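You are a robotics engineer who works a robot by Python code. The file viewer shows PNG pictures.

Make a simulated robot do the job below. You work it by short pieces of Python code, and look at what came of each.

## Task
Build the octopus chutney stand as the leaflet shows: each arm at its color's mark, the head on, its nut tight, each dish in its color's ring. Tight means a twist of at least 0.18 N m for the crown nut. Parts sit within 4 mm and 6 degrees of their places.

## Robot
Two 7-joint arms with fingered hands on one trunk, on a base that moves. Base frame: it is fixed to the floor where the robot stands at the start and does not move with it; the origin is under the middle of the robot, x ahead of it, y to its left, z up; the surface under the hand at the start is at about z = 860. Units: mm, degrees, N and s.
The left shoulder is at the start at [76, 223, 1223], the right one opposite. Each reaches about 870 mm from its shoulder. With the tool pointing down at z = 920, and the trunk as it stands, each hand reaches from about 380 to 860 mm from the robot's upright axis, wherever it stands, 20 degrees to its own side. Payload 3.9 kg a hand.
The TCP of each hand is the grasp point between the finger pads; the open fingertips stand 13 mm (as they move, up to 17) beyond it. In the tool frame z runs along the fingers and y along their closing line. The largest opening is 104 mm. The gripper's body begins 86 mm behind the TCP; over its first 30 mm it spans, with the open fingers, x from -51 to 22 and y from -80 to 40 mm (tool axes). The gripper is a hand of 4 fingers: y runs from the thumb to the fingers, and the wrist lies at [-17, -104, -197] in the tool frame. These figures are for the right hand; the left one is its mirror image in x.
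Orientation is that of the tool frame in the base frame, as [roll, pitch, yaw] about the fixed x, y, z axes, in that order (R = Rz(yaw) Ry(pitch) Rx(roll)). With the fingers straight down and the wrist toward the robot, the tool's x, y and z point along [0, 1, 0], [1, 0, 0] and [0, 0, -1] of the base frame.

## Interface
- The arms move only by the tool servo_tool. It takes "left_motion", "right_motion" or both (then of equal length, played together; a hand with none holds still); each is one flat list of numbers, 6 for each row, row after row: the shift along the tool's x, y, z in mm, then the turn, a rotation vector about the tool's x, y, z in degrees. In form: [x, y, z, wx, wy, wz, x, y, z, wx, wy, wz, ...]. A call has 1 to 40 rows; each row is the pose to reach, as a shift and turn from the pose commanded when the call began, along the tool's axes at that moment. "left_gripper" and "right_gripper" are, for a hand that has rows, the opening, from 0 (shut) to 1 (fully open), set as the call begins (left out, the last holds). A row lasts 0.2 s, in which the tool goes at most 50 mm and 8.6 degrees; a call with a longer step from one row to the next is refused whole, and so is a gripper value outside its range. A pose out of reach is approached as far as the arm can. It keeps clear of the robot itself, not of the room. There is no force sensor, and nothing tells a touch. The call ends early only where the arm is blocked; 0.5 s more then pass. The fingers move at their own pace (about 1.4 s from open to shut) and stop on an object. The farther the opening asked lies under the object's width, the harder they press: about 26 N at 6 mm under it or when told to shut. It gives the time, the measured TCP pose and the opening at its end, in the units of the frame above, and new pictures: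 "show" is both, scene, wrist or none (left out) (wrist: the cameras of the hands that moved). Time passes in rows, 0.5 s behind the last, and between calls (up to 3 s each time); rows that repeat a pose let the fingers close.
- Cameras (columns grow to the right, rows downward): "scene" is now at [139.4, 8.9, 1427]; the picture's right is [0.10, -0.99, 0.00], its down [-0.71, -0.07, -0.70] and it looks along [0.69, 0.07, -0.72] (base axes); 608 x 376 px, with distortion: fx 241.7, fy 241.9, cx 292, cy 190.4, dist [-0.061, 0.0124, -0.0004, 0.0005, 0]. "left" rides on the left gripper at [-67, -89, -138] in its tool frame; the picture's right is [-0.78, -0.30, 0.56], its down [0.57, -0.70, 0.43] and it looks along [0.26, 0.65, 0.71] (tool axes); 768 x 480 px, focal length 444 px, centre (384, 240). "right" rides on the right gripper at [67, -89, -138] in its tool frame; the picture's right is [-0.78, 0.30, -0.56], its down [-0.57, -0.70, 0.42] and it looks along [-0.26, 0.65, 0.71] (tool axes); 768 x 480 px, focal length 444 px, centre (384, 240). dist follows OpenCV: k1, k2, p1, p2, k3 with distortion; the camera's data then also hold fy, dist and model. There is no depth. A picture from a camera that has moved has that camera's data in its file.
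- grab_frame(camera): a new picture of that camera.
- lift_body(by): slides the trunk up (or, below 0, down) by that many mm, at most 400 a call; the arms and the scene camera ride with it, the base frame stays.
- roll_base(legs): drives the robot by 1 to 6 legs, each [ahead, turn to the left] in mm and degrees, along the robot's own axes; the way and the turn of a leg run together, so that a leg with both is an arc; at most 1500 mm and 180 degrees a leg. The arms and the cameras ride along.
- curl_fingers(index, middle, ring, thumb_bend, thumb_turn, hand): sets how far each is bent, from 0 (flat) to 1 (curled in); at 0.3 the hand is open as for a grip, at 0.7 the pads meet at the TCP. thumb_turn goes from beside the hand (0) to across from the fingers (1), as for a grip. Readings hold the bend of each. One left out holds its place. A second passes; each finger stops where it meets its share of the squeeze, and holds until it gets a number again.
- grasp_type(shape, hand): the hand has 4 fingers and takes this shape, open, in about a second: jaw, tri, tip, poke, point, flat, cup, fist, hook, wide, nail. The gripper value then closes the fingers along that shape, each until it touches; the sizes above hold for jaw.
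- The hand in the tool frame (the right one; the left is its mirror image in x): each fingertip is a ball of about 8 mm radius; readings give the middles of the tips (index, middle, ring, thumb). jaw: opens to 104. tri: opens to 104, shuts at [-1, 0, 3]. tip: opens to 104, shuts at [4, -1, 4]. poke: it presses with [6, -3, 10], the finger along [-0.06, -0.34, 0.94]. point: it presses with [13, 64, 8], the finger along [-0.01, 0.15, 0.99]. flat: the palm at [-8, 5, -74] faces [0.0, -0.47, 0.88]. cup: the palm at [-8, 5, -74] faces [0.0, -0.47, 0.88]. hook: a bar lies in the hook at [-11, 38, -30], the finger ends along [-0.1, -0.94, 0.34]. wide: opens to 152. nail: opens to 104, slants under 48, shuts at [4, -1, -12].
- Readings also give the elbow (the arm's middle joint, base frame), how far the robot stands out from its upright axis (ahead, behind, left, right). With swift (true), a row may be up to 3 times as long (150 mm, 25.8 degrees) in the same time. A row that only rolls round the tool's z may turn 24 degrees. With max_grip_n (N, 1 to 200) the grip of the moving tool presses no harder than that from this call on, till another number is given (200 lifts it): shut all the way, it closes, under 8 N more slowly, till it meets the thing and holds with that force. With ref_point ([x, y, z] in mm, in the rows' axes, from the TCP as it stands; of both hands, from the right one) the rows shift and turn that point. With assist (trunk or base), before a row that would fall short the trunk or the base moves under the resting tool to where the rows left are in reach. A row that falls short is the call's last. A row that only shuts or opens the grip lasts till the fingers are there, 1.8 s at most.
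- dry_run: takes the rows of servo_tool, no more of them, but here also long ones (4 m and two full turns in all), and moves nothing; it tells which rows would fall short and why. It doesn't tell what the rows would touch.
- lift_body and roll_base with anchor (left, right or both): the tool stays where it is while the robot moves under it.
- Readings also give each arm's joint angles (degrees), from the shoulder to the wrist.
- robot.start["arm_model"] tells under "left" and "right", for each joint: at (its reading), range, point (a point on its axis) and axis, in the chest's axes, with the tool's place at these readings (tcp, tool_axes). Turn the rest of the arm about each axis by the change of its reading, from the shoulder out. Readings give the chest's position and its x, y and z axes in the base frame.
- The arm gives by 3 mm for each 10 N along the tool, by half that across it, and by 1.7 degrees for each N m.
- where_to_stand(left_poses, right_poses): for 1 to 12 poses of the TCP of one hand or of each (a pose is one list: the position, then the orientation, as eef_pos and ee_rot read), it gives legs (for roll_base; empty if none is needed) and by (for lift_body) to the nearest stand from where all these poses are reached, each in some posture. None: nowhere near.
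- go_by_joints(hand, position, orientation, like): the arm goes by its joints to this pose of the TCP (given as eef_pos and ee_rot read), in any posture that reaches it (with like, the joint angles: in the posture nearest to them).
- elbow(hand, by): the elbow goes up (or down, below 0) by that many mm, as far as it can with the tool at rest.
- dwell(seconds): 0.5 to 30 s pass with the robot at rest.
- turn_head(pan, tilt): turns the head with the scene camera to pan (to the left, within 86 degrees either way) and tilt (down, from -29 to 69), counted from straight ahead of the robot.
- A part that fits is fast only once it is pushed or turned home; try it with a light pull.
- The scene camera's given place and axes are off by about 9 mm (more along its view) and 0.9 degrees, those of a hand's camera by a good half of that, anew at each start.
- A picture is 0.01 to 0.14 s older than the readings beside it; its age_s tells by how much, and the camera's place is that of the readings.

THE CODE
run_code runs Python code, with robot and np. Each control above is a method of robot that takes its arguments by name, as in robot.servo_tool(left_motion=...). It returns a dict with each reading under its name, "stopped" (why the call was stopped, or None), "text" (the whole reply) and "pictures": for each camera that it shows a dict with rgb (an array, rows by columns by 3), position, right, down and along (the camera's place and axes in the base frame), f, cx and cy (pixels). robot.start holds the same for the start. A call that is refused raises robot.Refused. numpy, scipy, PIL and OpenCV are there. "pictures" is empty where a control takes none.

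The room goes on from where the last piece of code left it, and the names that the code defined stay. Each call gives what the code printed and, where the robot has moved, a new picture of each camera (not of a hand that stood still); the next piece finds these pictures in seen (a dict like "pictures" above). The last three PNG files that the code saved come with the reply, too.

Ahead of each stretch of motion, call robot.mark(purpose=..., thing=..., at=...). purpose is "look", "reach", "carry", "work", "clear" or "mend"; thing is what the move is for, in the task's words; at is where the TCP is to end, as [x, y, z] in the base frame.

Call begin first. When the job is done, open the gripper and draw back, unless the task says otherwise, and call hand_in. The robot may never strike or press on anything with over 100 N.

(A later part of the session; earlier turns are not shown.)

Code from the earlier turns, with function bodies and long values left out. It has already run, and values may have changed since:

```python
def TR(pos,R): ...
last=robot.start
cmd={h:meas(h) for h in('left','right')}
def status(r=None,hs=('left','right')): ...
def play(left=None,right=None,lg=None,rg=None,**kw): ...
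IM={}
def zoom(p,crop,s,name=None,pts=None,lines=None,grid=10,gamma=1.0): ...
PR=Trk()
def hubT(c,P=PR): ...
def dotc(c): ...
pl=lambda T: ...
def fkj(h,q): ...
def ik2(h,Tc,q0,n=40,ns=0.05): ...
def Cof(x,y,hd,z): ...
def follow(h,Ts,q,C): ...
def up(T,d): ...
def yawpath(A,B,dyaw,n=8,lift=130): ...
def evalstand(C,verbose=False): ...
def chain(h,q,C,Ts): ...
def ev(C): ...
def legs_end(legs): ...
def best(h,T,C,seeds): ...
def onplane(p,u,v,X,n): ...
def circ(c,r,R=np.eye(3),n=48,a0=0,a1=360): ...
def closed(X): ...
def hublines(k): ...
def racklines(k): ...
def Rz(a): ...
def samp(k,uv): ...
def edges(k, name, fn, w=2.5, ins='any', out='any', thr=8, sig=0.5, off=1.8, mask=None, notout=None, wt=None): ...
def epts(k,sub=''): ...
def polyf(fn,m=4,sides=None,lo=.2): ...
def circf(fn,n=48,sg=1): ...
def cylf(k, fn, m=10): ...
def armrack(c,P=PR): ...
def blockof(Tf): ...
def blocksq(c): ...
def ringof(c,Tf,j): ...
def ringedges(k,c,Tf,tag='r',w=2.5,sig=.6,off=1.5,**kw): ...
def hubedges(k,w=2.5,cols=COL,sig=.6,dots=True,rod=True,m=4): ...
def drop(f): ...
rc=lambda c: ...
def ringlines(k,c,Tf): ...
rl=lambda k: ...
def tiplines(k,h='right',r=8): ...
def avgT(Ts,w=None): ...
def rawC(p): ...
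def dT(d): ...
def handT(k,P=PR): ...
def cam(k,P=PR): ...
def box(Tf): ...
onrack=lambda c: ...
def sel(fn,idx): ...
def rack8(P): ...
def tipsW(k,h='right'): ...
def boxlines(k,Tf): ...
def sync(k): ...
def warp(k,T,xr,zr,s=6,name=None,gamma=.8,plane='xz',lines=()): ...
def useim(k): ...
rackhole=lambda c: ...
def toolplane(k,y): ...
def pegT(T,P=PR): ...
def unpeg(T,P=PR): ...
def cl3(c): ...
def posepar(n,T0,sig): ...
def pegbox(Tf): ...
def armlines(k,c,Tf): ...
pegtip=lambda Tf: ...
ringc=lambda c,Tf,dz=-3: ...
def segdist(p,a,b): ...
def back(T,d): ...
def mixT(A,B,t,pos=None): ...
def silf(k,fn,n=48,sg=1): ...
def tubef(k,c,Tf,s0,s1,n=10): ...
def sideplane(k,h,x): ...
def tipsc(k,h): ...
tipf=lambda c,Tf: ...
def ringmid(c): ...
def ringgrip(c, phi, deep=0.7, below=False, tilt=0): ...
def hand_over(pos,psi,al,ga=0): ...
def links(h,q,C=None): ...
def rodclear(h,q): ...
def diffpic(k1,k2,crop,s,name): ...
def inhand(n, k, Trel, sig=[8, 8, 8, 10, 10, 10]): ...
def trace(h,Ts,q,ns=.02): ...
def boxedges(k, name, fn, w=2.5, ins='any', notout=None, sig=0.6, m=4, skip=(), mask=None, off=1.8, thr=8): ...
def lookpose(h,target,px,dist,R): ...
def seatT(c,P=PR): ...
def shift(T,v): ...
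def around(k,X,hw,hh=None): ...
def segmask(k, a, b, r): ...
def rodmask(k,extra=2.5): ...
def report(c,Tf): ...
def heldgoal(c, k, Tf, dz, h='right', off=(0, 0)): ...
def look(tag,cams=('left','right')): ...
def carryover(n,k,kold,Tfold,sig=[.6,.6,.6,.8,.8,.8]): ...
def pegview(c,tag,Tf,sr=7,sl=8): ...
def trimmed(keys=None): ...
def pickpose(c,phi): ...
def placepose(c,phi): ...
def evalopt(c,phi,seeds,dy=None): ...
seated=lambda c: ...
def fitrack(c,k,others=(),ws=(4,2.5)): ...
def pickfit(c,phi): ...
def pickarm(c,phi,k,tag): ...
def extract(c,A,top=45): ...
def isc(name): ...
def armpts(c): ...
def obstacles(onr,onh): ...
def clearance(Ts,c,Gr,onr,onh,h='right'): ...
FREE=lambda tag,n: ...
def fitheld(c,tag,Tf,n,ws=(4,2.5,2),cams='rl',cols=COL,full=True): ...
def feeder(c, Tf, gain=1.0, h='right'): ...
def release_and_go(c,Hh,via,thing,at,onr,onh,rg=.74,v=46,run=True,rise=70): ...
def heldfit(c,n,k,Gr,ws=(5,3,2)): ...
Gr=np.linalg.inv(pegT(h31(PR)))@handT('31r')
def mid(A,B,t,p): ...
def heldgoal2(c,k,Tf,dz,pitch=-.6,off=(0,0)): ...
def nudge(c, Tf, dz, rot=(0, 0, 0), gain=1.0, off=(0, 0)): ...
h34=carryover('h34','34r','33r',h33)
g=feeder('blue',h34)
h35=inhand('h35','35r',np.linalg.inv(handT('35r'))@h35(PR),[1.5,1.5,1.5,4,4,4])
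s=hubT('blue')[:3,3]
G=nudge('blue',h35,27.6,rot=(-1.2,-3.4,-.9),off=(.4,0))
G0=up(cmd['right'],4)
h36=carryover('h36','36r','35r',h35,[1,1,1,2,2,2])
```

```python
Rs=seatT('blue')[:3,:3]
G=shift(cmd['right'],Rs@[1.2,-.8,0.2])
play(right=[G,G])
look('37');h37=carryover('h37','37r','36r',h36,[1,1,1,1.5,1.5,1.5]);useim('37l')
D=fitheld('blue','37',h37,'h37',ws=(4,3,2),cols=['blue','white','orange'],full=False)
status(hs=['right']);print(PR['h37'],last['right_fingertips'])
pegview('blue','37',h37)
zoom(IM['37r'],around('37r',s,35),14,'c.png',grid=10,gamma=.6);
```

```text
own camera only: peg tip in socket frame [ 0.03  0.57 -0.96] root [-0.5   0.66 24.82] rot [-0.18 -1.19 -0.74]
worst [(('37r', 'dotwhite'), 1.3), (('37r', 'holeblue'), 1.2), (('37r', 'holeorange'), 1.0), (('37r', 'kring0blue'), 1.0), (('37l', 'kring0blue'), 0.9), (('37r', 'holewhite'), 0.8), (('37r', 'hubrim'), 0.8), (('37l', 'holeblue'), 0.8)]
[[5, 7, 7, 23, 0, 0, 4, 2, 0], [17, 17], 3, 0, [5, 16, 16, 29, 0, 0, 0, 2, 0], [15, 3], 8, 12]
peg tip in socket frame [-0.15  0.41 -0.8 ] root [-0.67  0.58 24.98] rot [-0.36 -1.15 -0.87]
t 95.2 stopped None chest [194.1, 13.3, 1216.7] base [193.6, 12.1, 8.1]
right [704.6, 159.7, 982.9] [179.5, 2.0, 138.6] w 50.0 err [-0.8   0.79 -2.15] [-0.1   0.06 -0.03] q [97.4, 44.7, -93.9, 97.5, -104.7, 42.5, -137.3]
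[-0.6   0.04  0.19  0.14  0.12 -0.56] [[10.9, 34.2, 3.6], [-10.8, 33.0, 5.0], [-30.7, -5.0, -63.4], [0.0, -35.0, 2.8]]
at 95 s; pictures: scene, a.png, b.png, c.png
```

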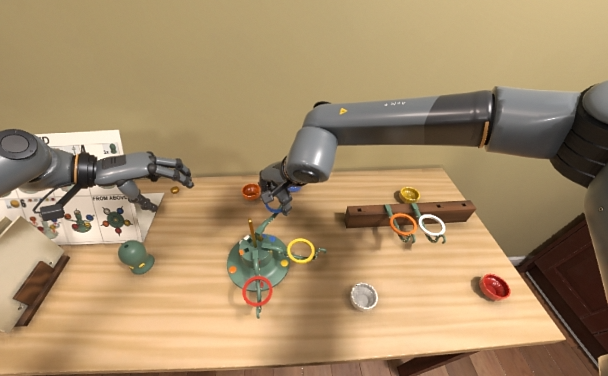

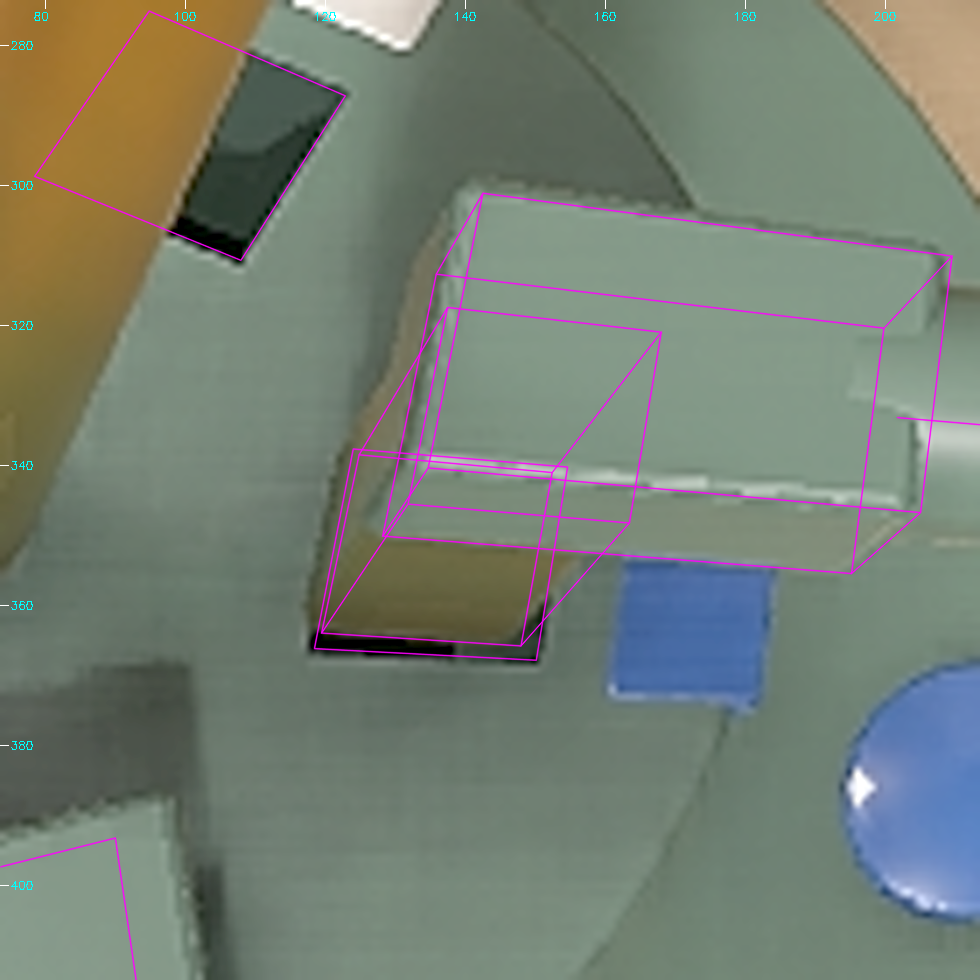

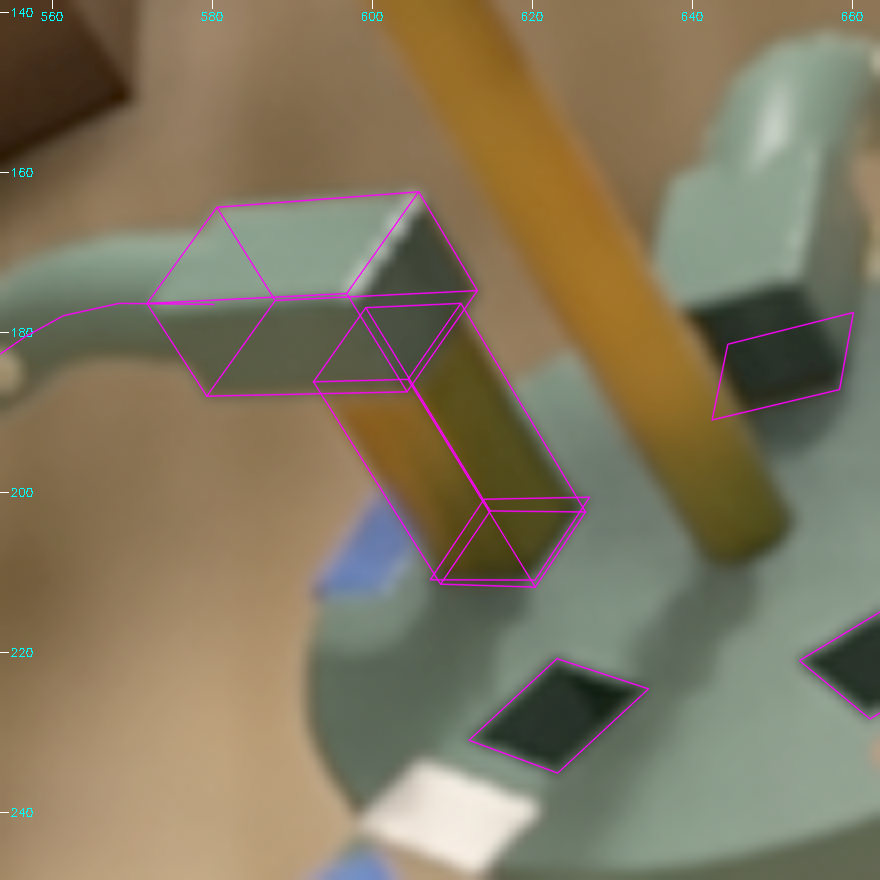

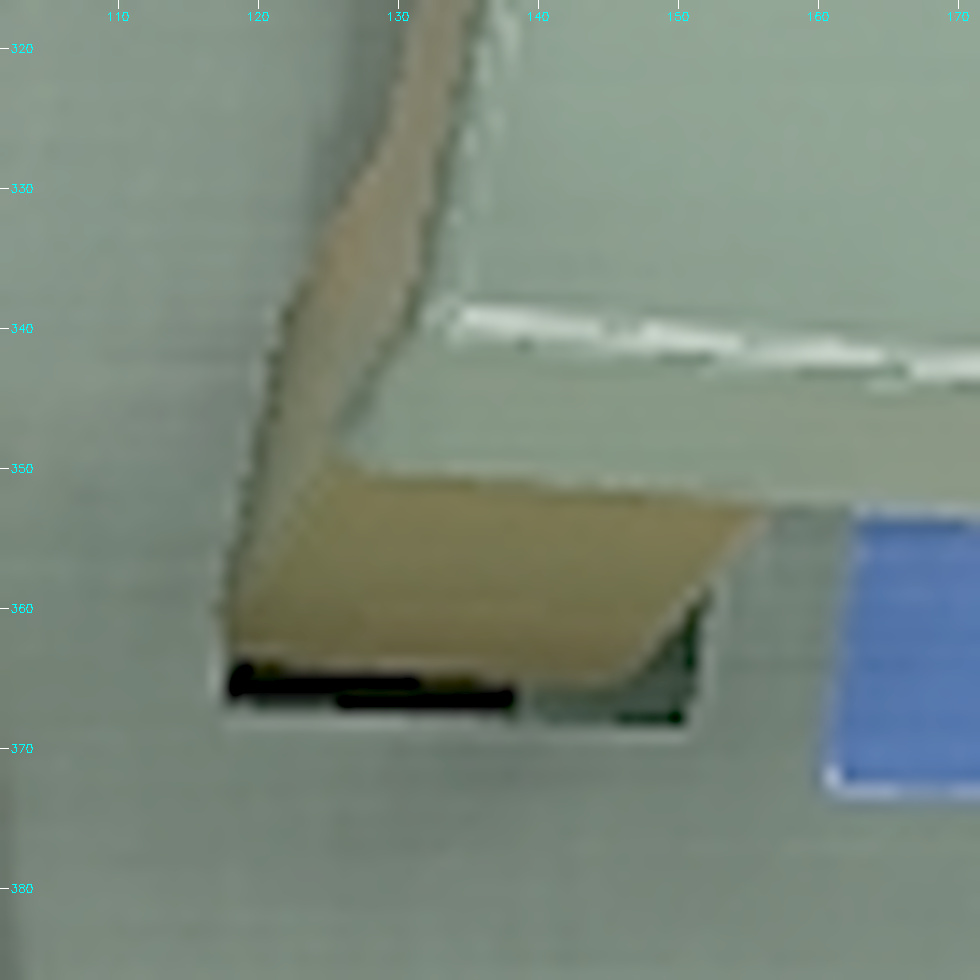

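```python
G=up(cmd['right'],2.6)
play(right=[G,G])
look('38');h38=carryover('h38','38r','37r',h37,[1,1,1,1.5,1.5,1.5]);useim('38l')
D=fitheld('blue','38',h38,'h38',ws=(4,3,2),cols=['blue','white','orange'],full=False)
status(hs=['right']);print(PR['h38'],last['right_fingertips'])
pegview('blue','38',h38)
zoom(IM['38r'],around('38r',s,35),14,'c.png',grid=10,gamma=.6);
```

```text
own camera only: peg tip in socket frame [ 0.89  0.62 -0.05] root [-0.18  0.94 25.7 ] rot [-0.67 -2.4  -1.11]
worst [(('38r', 'holeblue'), 1.5), (('38r', 'holeorange'), 1.1), (('38r', 'holewhite'), 1.0), (('38r', 'kring0blue'), 1.0), (('38l', 'k_blk'), 1.0), (('38l', 'kring0blue'), 0.9), (('38l', 'kring1blue'), 0.9), (('38r', 'hubrim'), 0.8)]
[[9, 7, 7, 25, 0, 0, 5, 0, 0], [17, 17], 6, 0, [6, 16, 16, 31, 0, 0, 0, 5, 0], [15, 6], 12, 10]
peg tip in socket frame [ 0.93  0.65 -0.35] root [-0.21  0.93 25.4 ] rot [-0.59 -2.53 -1.19]
t 95.7 stopped None chest [193.9, 13.4, 1216.7] base [193.6, 12.1, 8.1]
right [704.5, 159.5, 986.1] [179.5, 2.0, 138.6] w 50.0 err [-0.9   0.59 -1.55] [-0.1   0.06 -0.03] q [97.6, 44.9, -93.7, 97.6, -104.4, 42.7, -137.5]
[ 0.08  0.13 -0.45 -0.24 -1.32 -0.29] [[10.9, 34.2, 3.6], [-10.8, 33.0, 5.0], [-30.7, -5.0, -63.4], [0.0, -35.0, 2.8]]
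at 96 s; pictures: scene, a.png, b.png, c.png
```

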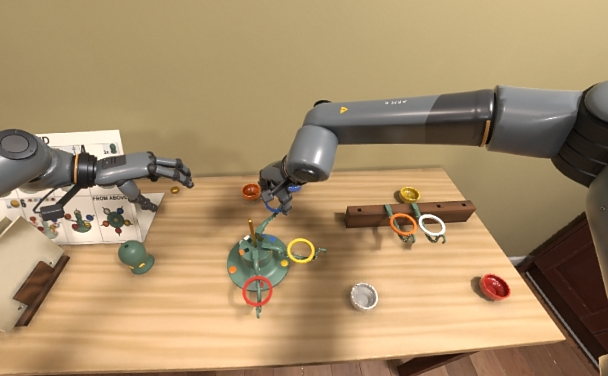

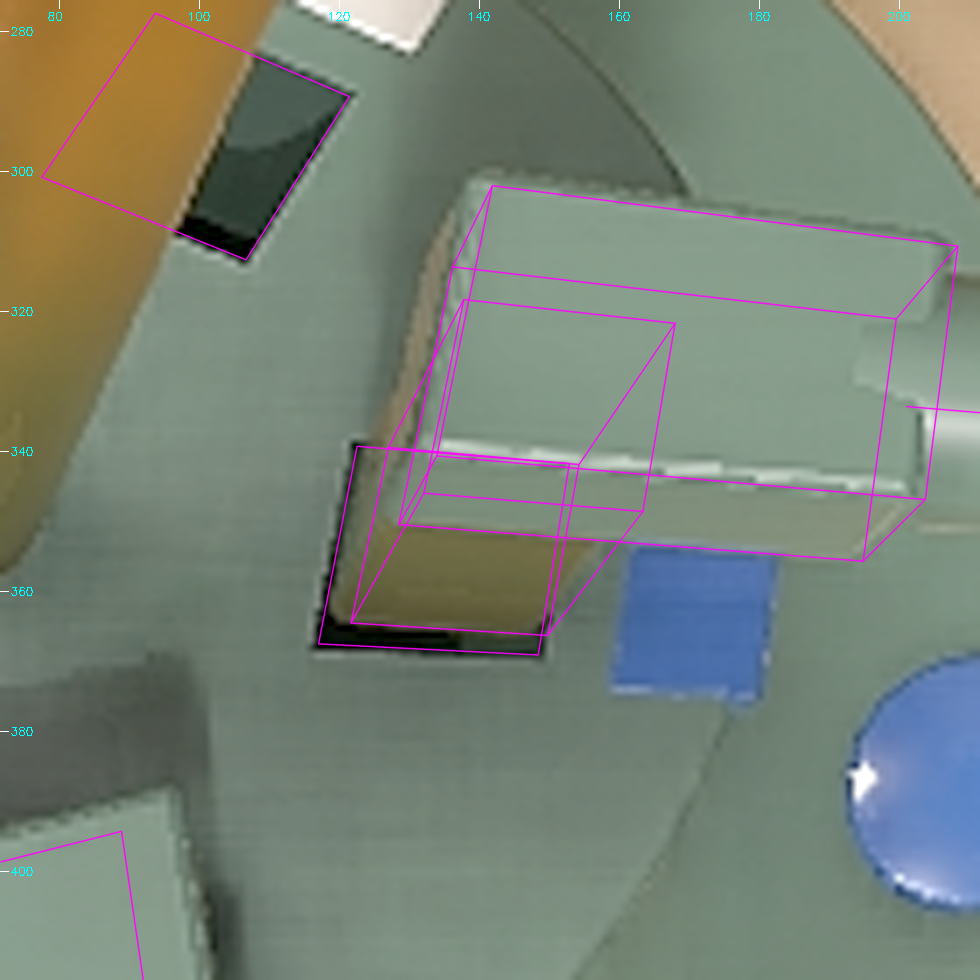

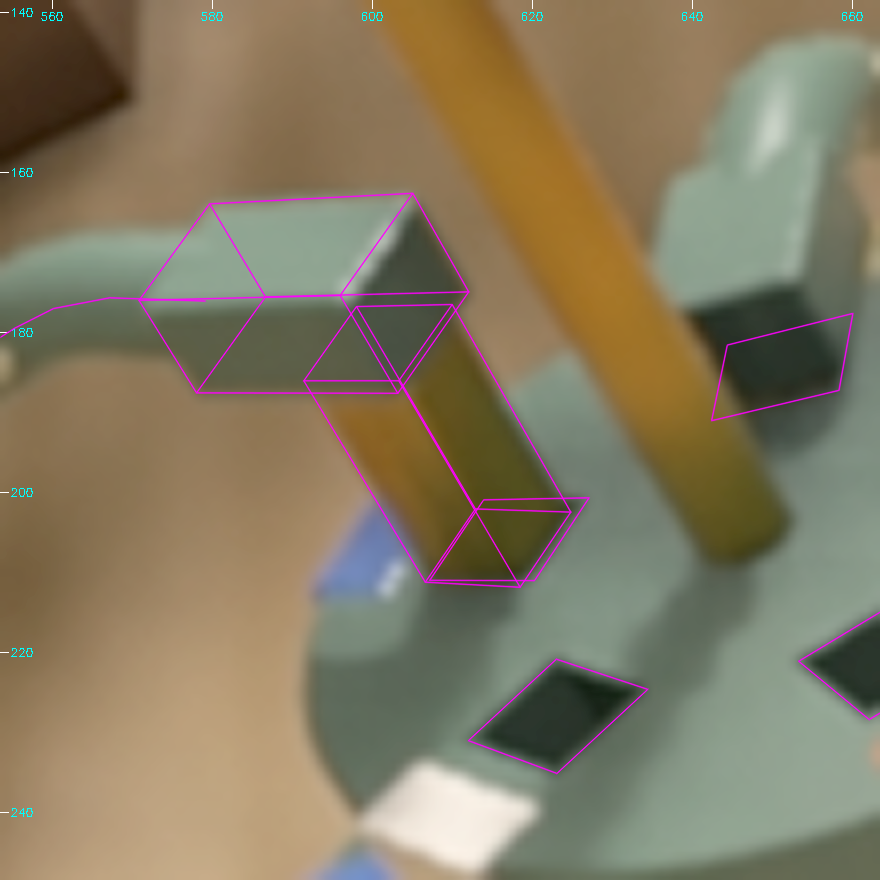

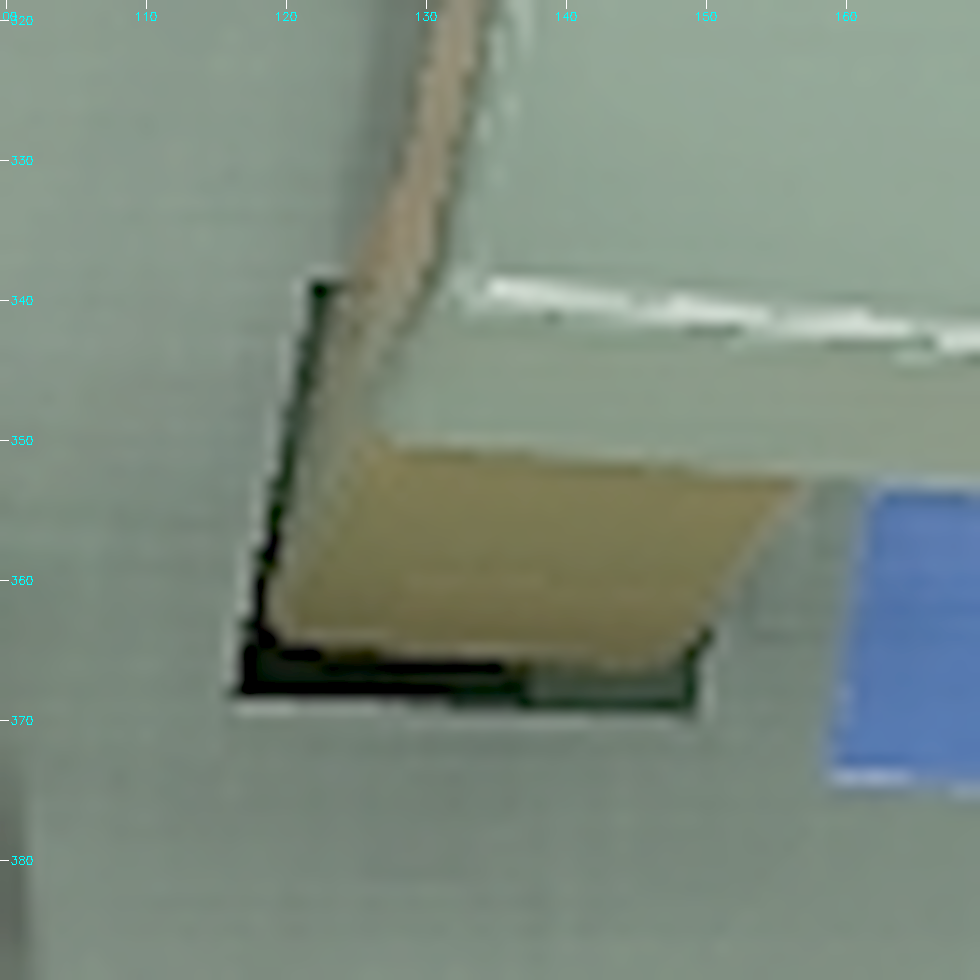

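```python
T0=cmd['right'].copy()
G=shift(T0,Rs@[-.1,-.95,0.2])
play(right=[G,up(G,-.5),up(G,-2),up(G,-3.6)])
look('39');h39=carryover('h39','39r','38r',h38,[1,1,1,1.5,1.5,1.5]);useim('39l')
D=fitheld('blue','39',h39,'h39',ws=(4,3,2),cols=['white','orange'],full=False)
status(hs=['right']);print(PR['h39'],last['right_fingertips'])
pegview('blue','39',h39)
zoom(IM['39r'],around('39r',s,35),14,'c.png',grid=10,gamma=.6);
```

```text
own camera only: peg tip in socket frame [ 0.02  0.44 -0.63] root [-0.33  0.35 25.15] rot [ 0.23 -0.78 -1.39]
worst [(('39l', 'k_blk'), 1.4), (('39r', 'holeorange'), 1.1), (('39r', 'kring0blue'), 1.1), (('39r', 'dotwhite'), 1.0), (('39r', 'hubrim'), 0.9), (('39r', 'holewhite'), 0.8), (('39r', 'dotblue'), 0.7), (('39l', 'hubrim'), 0.6)]
[[7, 7, 24, 0, 0, 5, 2, 0], [16, 17], 2, 0, [16, 16, 30, 0, 0, 0, 4, 0], [14, 3], 11, 10]
peg tip in socket frame [ 0.06  0.36 -0.82] root [-0.35  0.34 24.96] rot [ 0.07 -0.92 -1.52]
t 96.8 stopped None chest [194.3, 13.3, 1216.7] base [193.6, 12.1, 8.1]
right [704.1, 158.6, 982.9] [179.5, 2.0, 138.4] w 50.0 err [-0.97  0.58 -1.35] [-0.1   0.06 -0.23] q [97.4, 44.9, -93.9, 97.7, -105.0, 42.5, -137.0]
[-0.17  0.2   0.22  0.61  1.58 -0.15] [[10.9, 34.2, 3.6], [-10.8, 33.0, 5.0], [-30.7, -5.0, -63.4], [0.0, -35.0, 2.8]]
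at 97 s; pictures: scene, right, a.png, b.png, c.png
```

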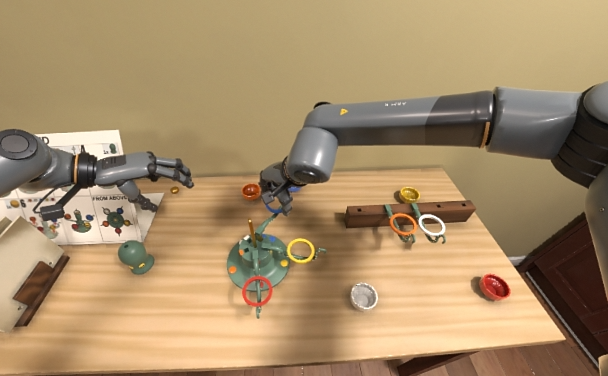

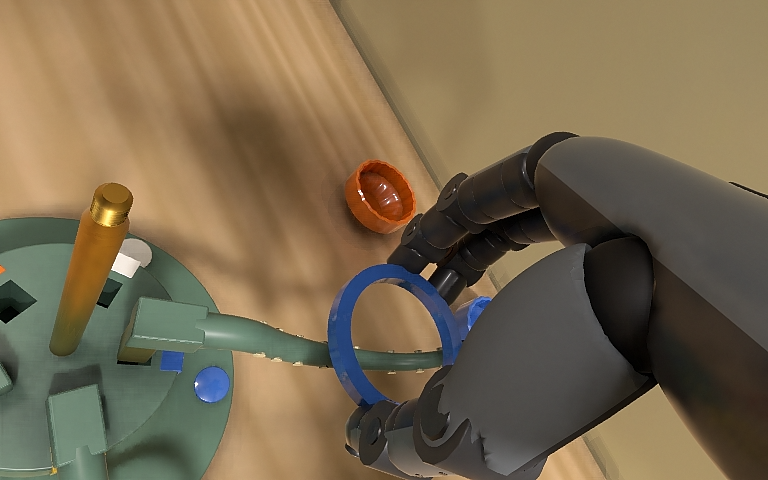

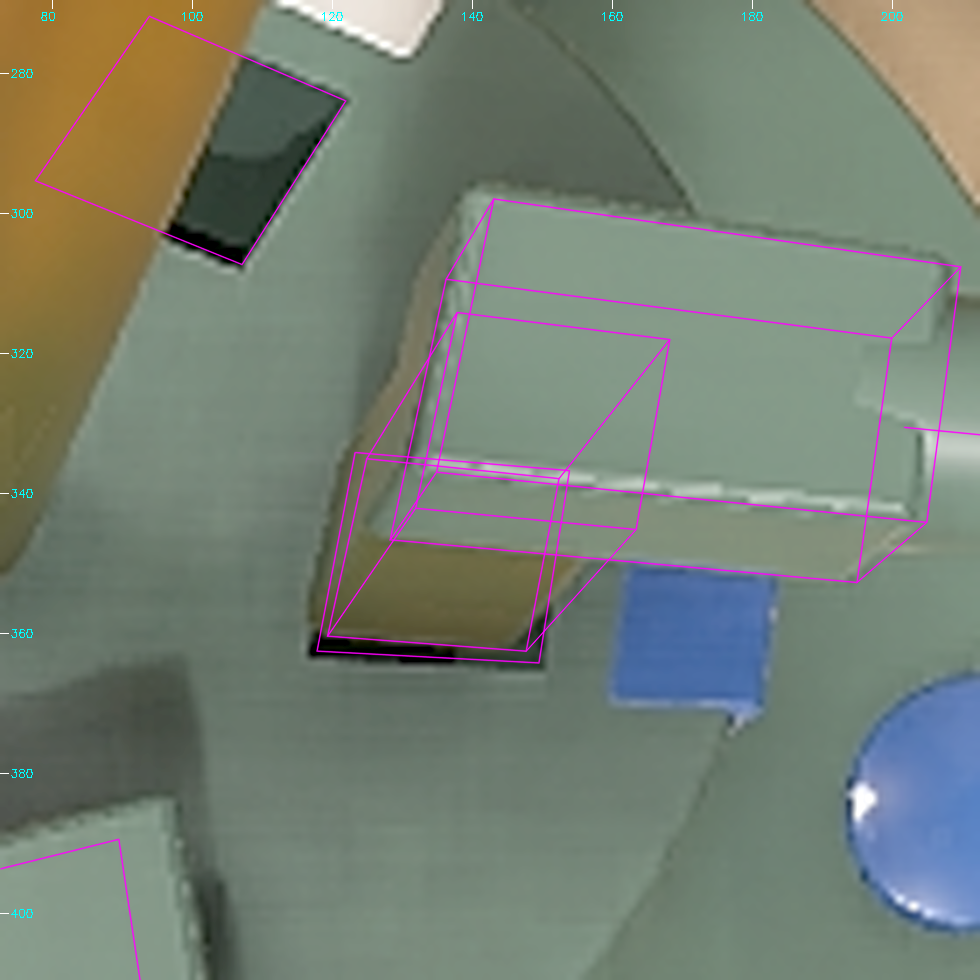

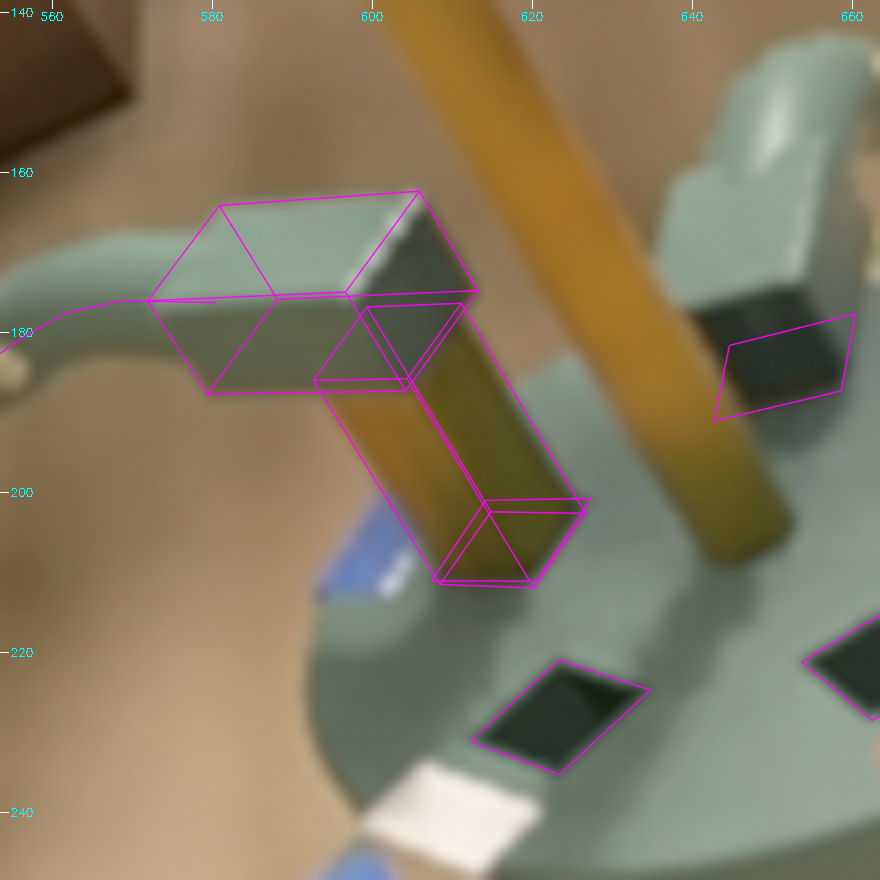

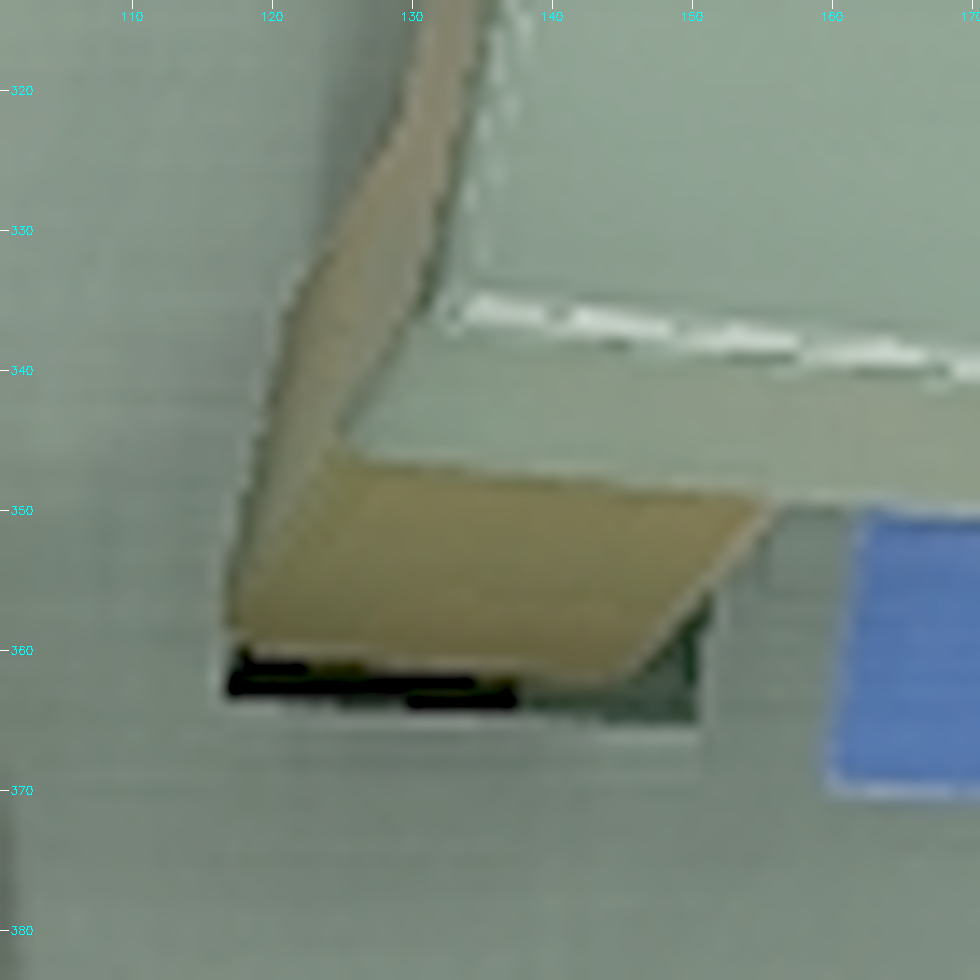

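```python
T0=cmd['right'].copy()
G=TR(T0[:3,3]+Rs@[1.0,-.4,0],Rz(1.3)@T0[:3,:3])
play(right=[G,G,up(G,-1)])
look('40');h40=carryover('h40','40r','39r',h39,[1,1,1,1.5,1.5,1.5]);useim('40l')
D=fitheld('blue','40',h40,'h40',ws=(5,3,2),cols=['white','orange'],full=False)
status(hs=['right']);print(PR['h40'],last['right_fingertips'])
pegview('blue','40',h40)
zoom(IM['40r'],around('40r',s,35),14,'c.png',grid=10,gamma=.6);
```

```text
own camera only: peg tip in socket frame [ 1.1  -0.41 -2.7 ] root [ 0.34 -0.43 23.07] rot [ 0.06 -1.69 -0.32]
worst [(('40r', 'kring0blue'), 1.1), (('40l', 'kring0blue'), 1.1), (('40l', 'k_peg'), 1.1), (('40r', 'holewhite'), 1.0), (('40r', 'holeorange'), 0.8), (('40r', 'hubrim'), 0.8), (('40r', 'dotblue'), 0.5), (('40l', 'k_blk'), 0.5)]
[[9, 8, 23, 0, 0, 6, 3, 0], [17, 17], 4, 0, [16, 16, 30, 0, 0, 0, 2, 0], [19, 4], 10, 8]
peg tip in socket frame [ 1.05 -0.58 -2.76] root [ 0.26 -0.49 23.01] rot [-0.18 -1.77 -0.44]
t 97.9 stopped None chest [194.2, 13.4, 1216.7] base [193.6, 12.1, 8.1]
right [704.5, 159.1, 982.4] [179.5, 2.0, 139.8] w 50.0 err [-1.44  1.72 -0.85] [-0.1   0.06 -0.13] q [97.0, 45.0, -93.8, 97.3, -103.9, 41.8, -139.4]
[ 0.04  0.06 -0.2  -0.19 -0.8  -0.26] [[10.9, 34.2, 3.6], [-10.8, 33.0, 5.0], [-30.7, -5.0, -63.4], [0.0, -35.0, 2.8]]
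at 98 s; pictures: scene, a.png, b.png, c.png
```

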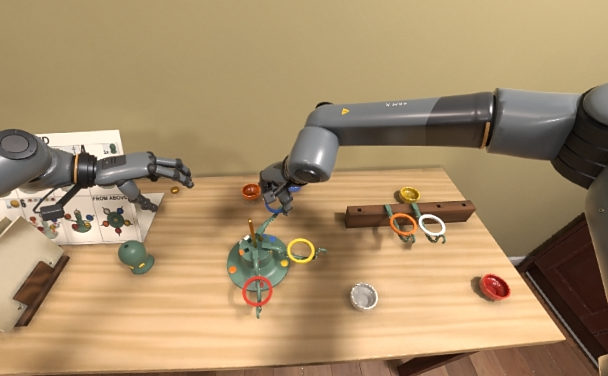

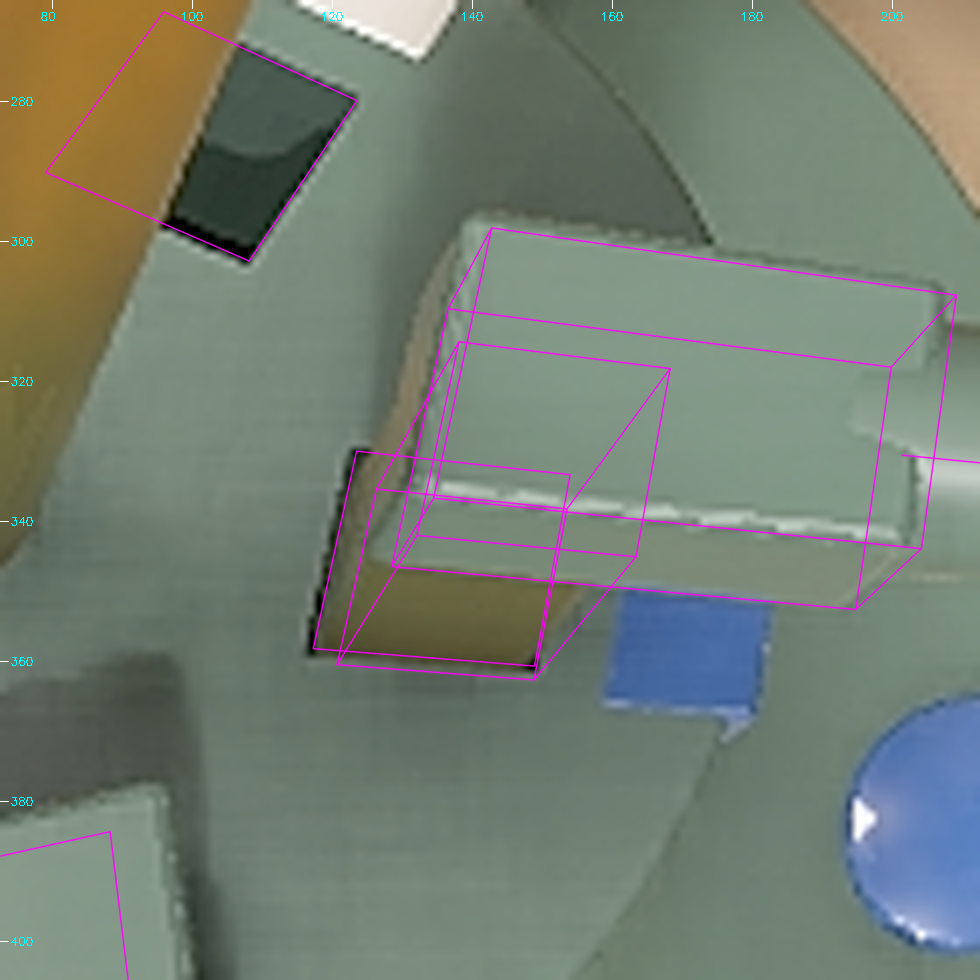

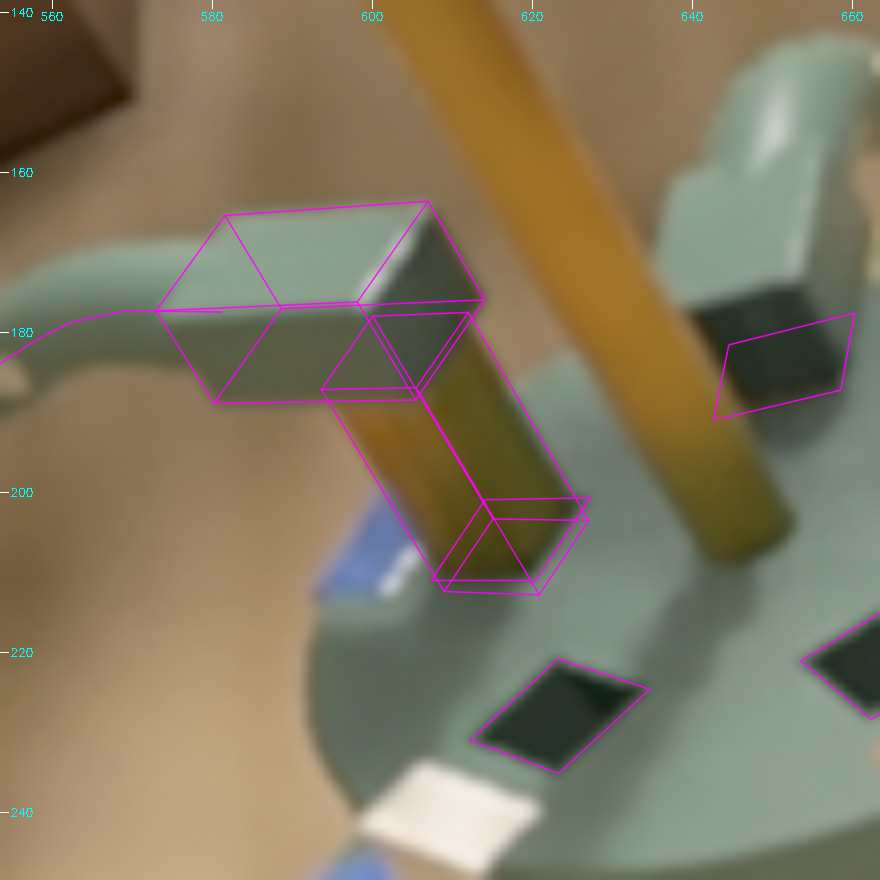

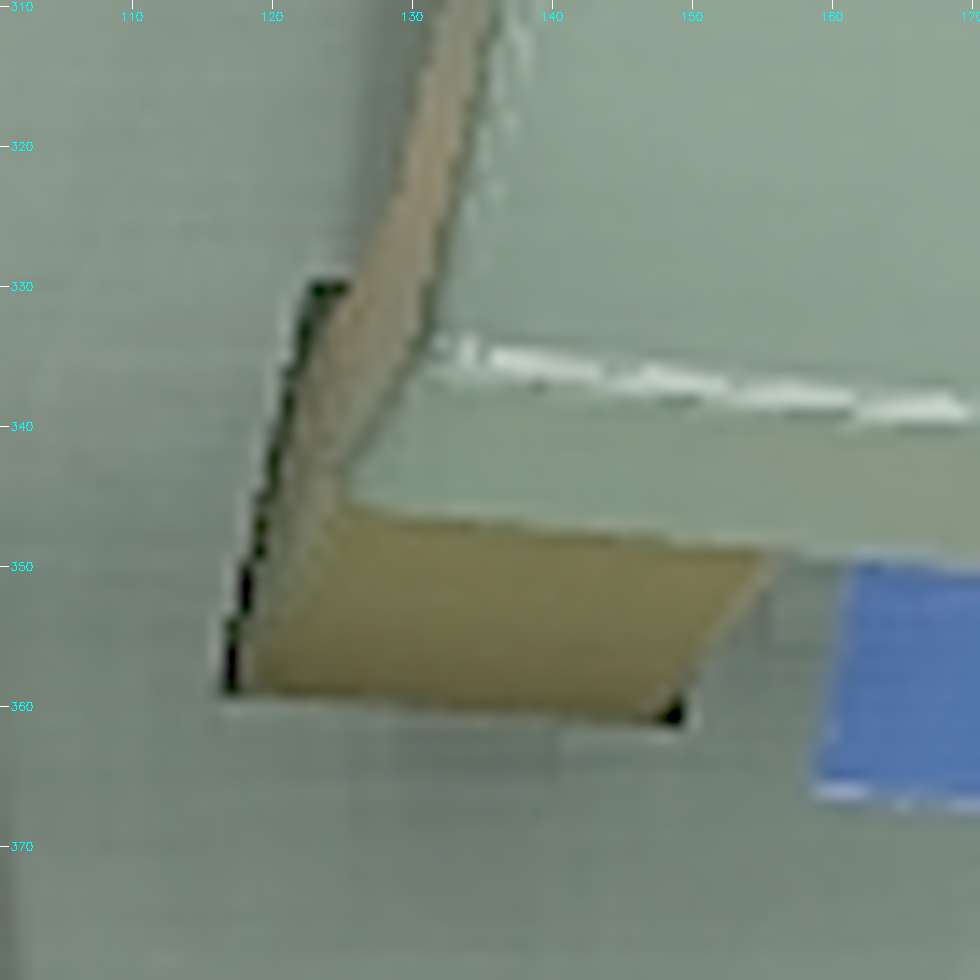

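```python
robot.mark(purpose='carry',thing='blue arm',at=list((seatT('blue')@Gr)[:3,3]))
T0=cmd['right'].copy()
play(right=[up(T0,-2),up(T0,-5),up(T0,-8.5),up(T0,-12)])
look('41');h41=carryover('h41','41r','40r',h40,[1,1,1,1.5,1.5,1.5]);useim('41l')
D=fitheld('blue','41',h41,'h41',ws=(5,3,2),cols=['white','orange'],full=False)
status(hs=['right']);print(PR['h41'],last['right_fingertips'])
pegview('blue','41',h41)
```

```text
own camera only: peg tip in socket frame [  0.56  -0.73 -15.13] root [ 0.04 -0.74 10.65] rot [ 0.04 -1.15 -0.47]
worst [(('41r', 'holewhite'), 1.0), (('41r', 'holeorange'), 1.0), (('41r', 'kring0blue'), 1.0), (('41l', 'kring0blue'), 1.0), (('41r', 'hubrim'), 0.9), (('41r', 'dotwhite'), 0.8), (('41l', 'k_blk'), 0.8), (('41l', 'kring1blue'), 0.6)]
[[9, 8, 24, 0, 0, 3, 6, 0], [19, 17], 3, 0, [16, 16, 28, 0, 0, 0, 5, 0], [17, 5], 10, 0]
peg tip in socket frame [  0.67  -0.6  -15.4 ] root [ 0.16 -0.68 10.38] rot [ 0.19 -1.14 -0.44]
t 99.0 stopped None chest [194.3, 13.5, 1216.7] base [193.6, 12.1, 8.1]
right [704.4, 158.2, 967.8] [179.5, 2.0, 139.8] w 50.0 err [-1.54  0.82 -3.45] [-0.1   0.06 -0.13] q [96.0, 44.2, -94.5, 97.0, -105.8, 41.0, -138.2]
[ 0.1  -0.02  0.18  0.37  0.56  0.02] [[10.9, 34.2, 3.6], [-10.8, 33.0, 5.0], [-30.7, -5.0, -63.4], [0.0, -35.0, 2.8]]
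at 99 s; pictures: scene, right, a.png, b.png
```

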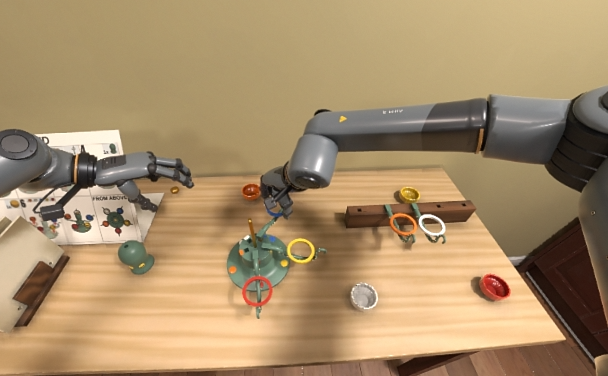

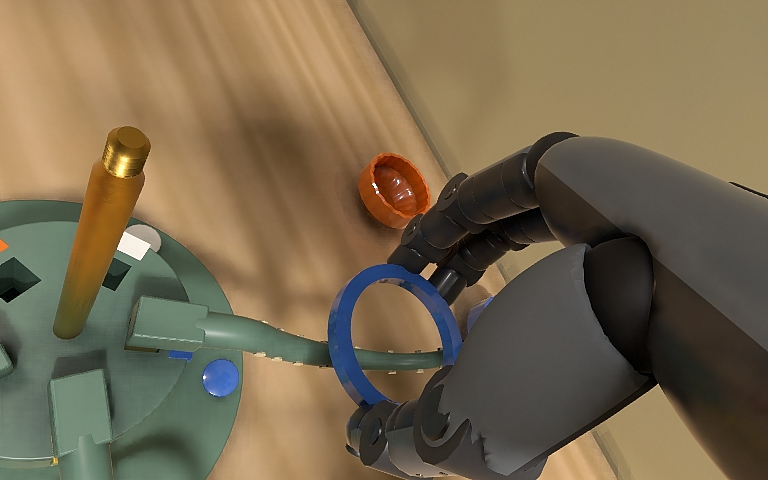

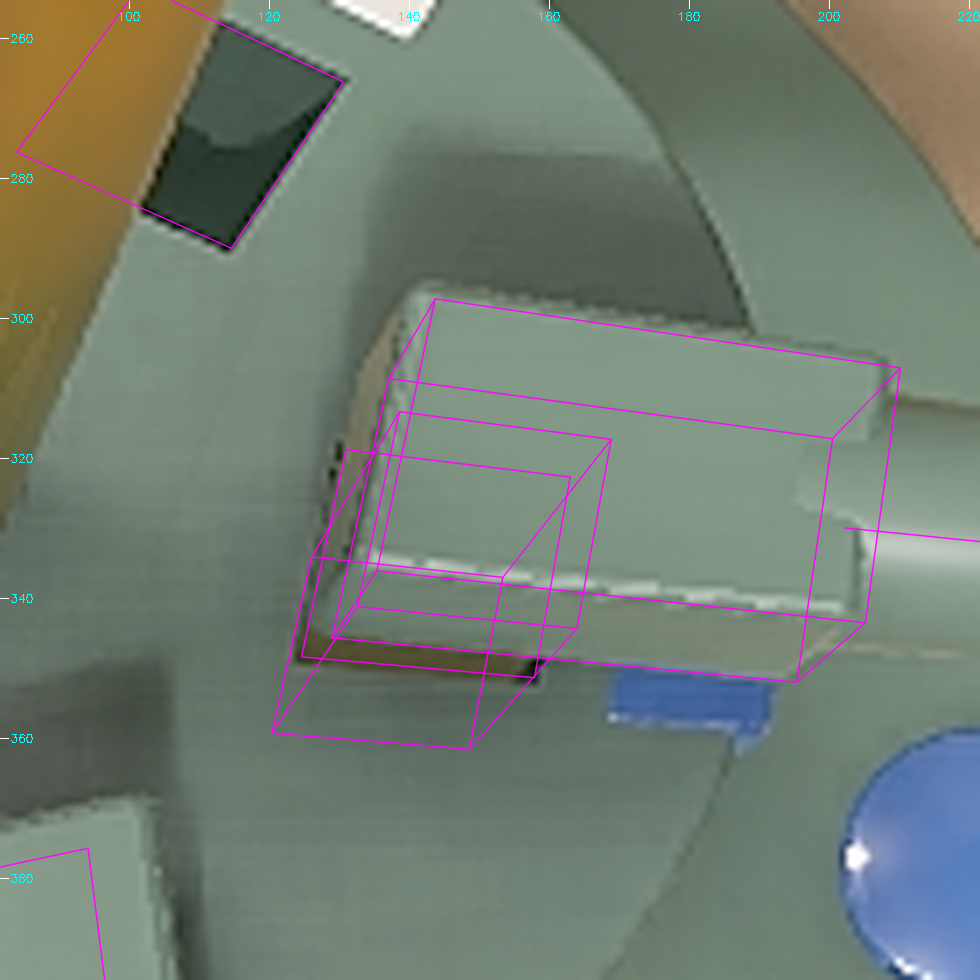

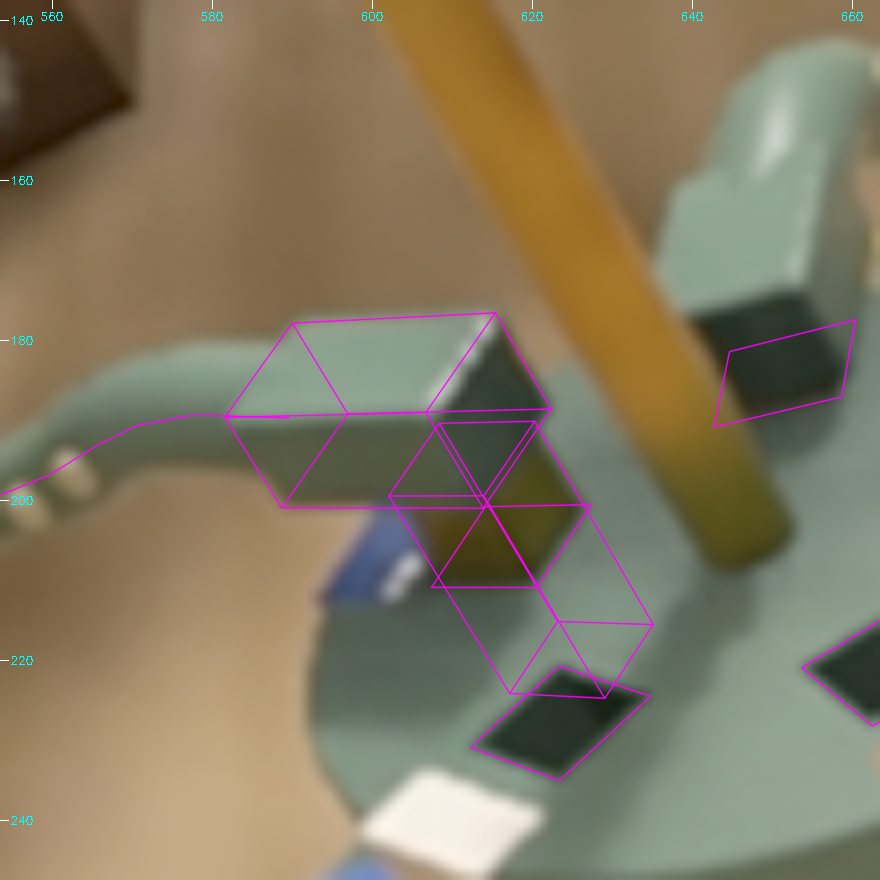

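```python
T0=cmd['right'].copy()
play(right=[shift(T0,Rs@[.1,0,-3]),shift(T0,Rs@[.3,0,-7]),shift(T0,Rs@[.3,0,-10]),shift(T0,Rs@[.3,0,-12])])
look('42');h42=carryover('h42','42r','41r',h41,[1,1,1,1.5,1.5,1.5]);useim('42l')
D=fitheld('blue','42',h42,'h42',ws=(5,3,2),cols=['white','orange'],full=False)
status(hs=['right']);print(PR['h42'],last['right_fingertips'])
pegview('blue','42',h42)
zoom(IM['42l'],around('42l',s,55),8,'c.png',grid=20,gamma=.6);
```

```text
own camera only: peg tip in socket frame [  0.46  -0.43 -25.5 ] root [ 0.29 -0.53  0.29] rot [ 0.24 -0.39 -0.4 ]
worst [(('42r', 'holewhite'), 1.1), (('42r', 'holeorange'), 1.1), (('42l', 'kring0blue'), 1.1), (('42r', 'kring0blue'), 0.9), (('42r', 'hubrim'), 0.8), (('42r', 'dotwhite'), 0.7), (('42l', 'hubrim'), 0.6), (('42l', 'kring1blue'), 0.6)]
[[9, 9, 26, 0, 0, 4, 6, 0], [19, 17], 0, 0, [16, 16, 31, 0, 0, 0, 4, 0], [17, 3], 5, 0]
peg tip in socket frame [  0.53  -0.69 -25.64] root [ 0.33 -0.79  0.15] rot [ 0.23 -0.45 -0.23]
t 100.1 stopped None chest [194.3, 13.5, 1216.7] base [193.6, 12.1, 8.1]
right [705.4, 158.1, 956.0] [179.5, 2.0, 139.8] w 50.0 err [-0.83  0.79 -3.25] [-0.1   0.06 -0.13] q [95.0, 43.5, -95.0, 96.4, -107.3, 40.3, -137.3]
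[-0.1  -0.07  0.26  0.05  0.73  0.18] [[10.9, 34.2, 3.6], [-10.8, 33.0, 5.0], [-30.7, -5.0, -63.4], [0.0, -35.0, 2.8]]
at 100 s; pictures: scene, right, a.png, b.png, c.png
```

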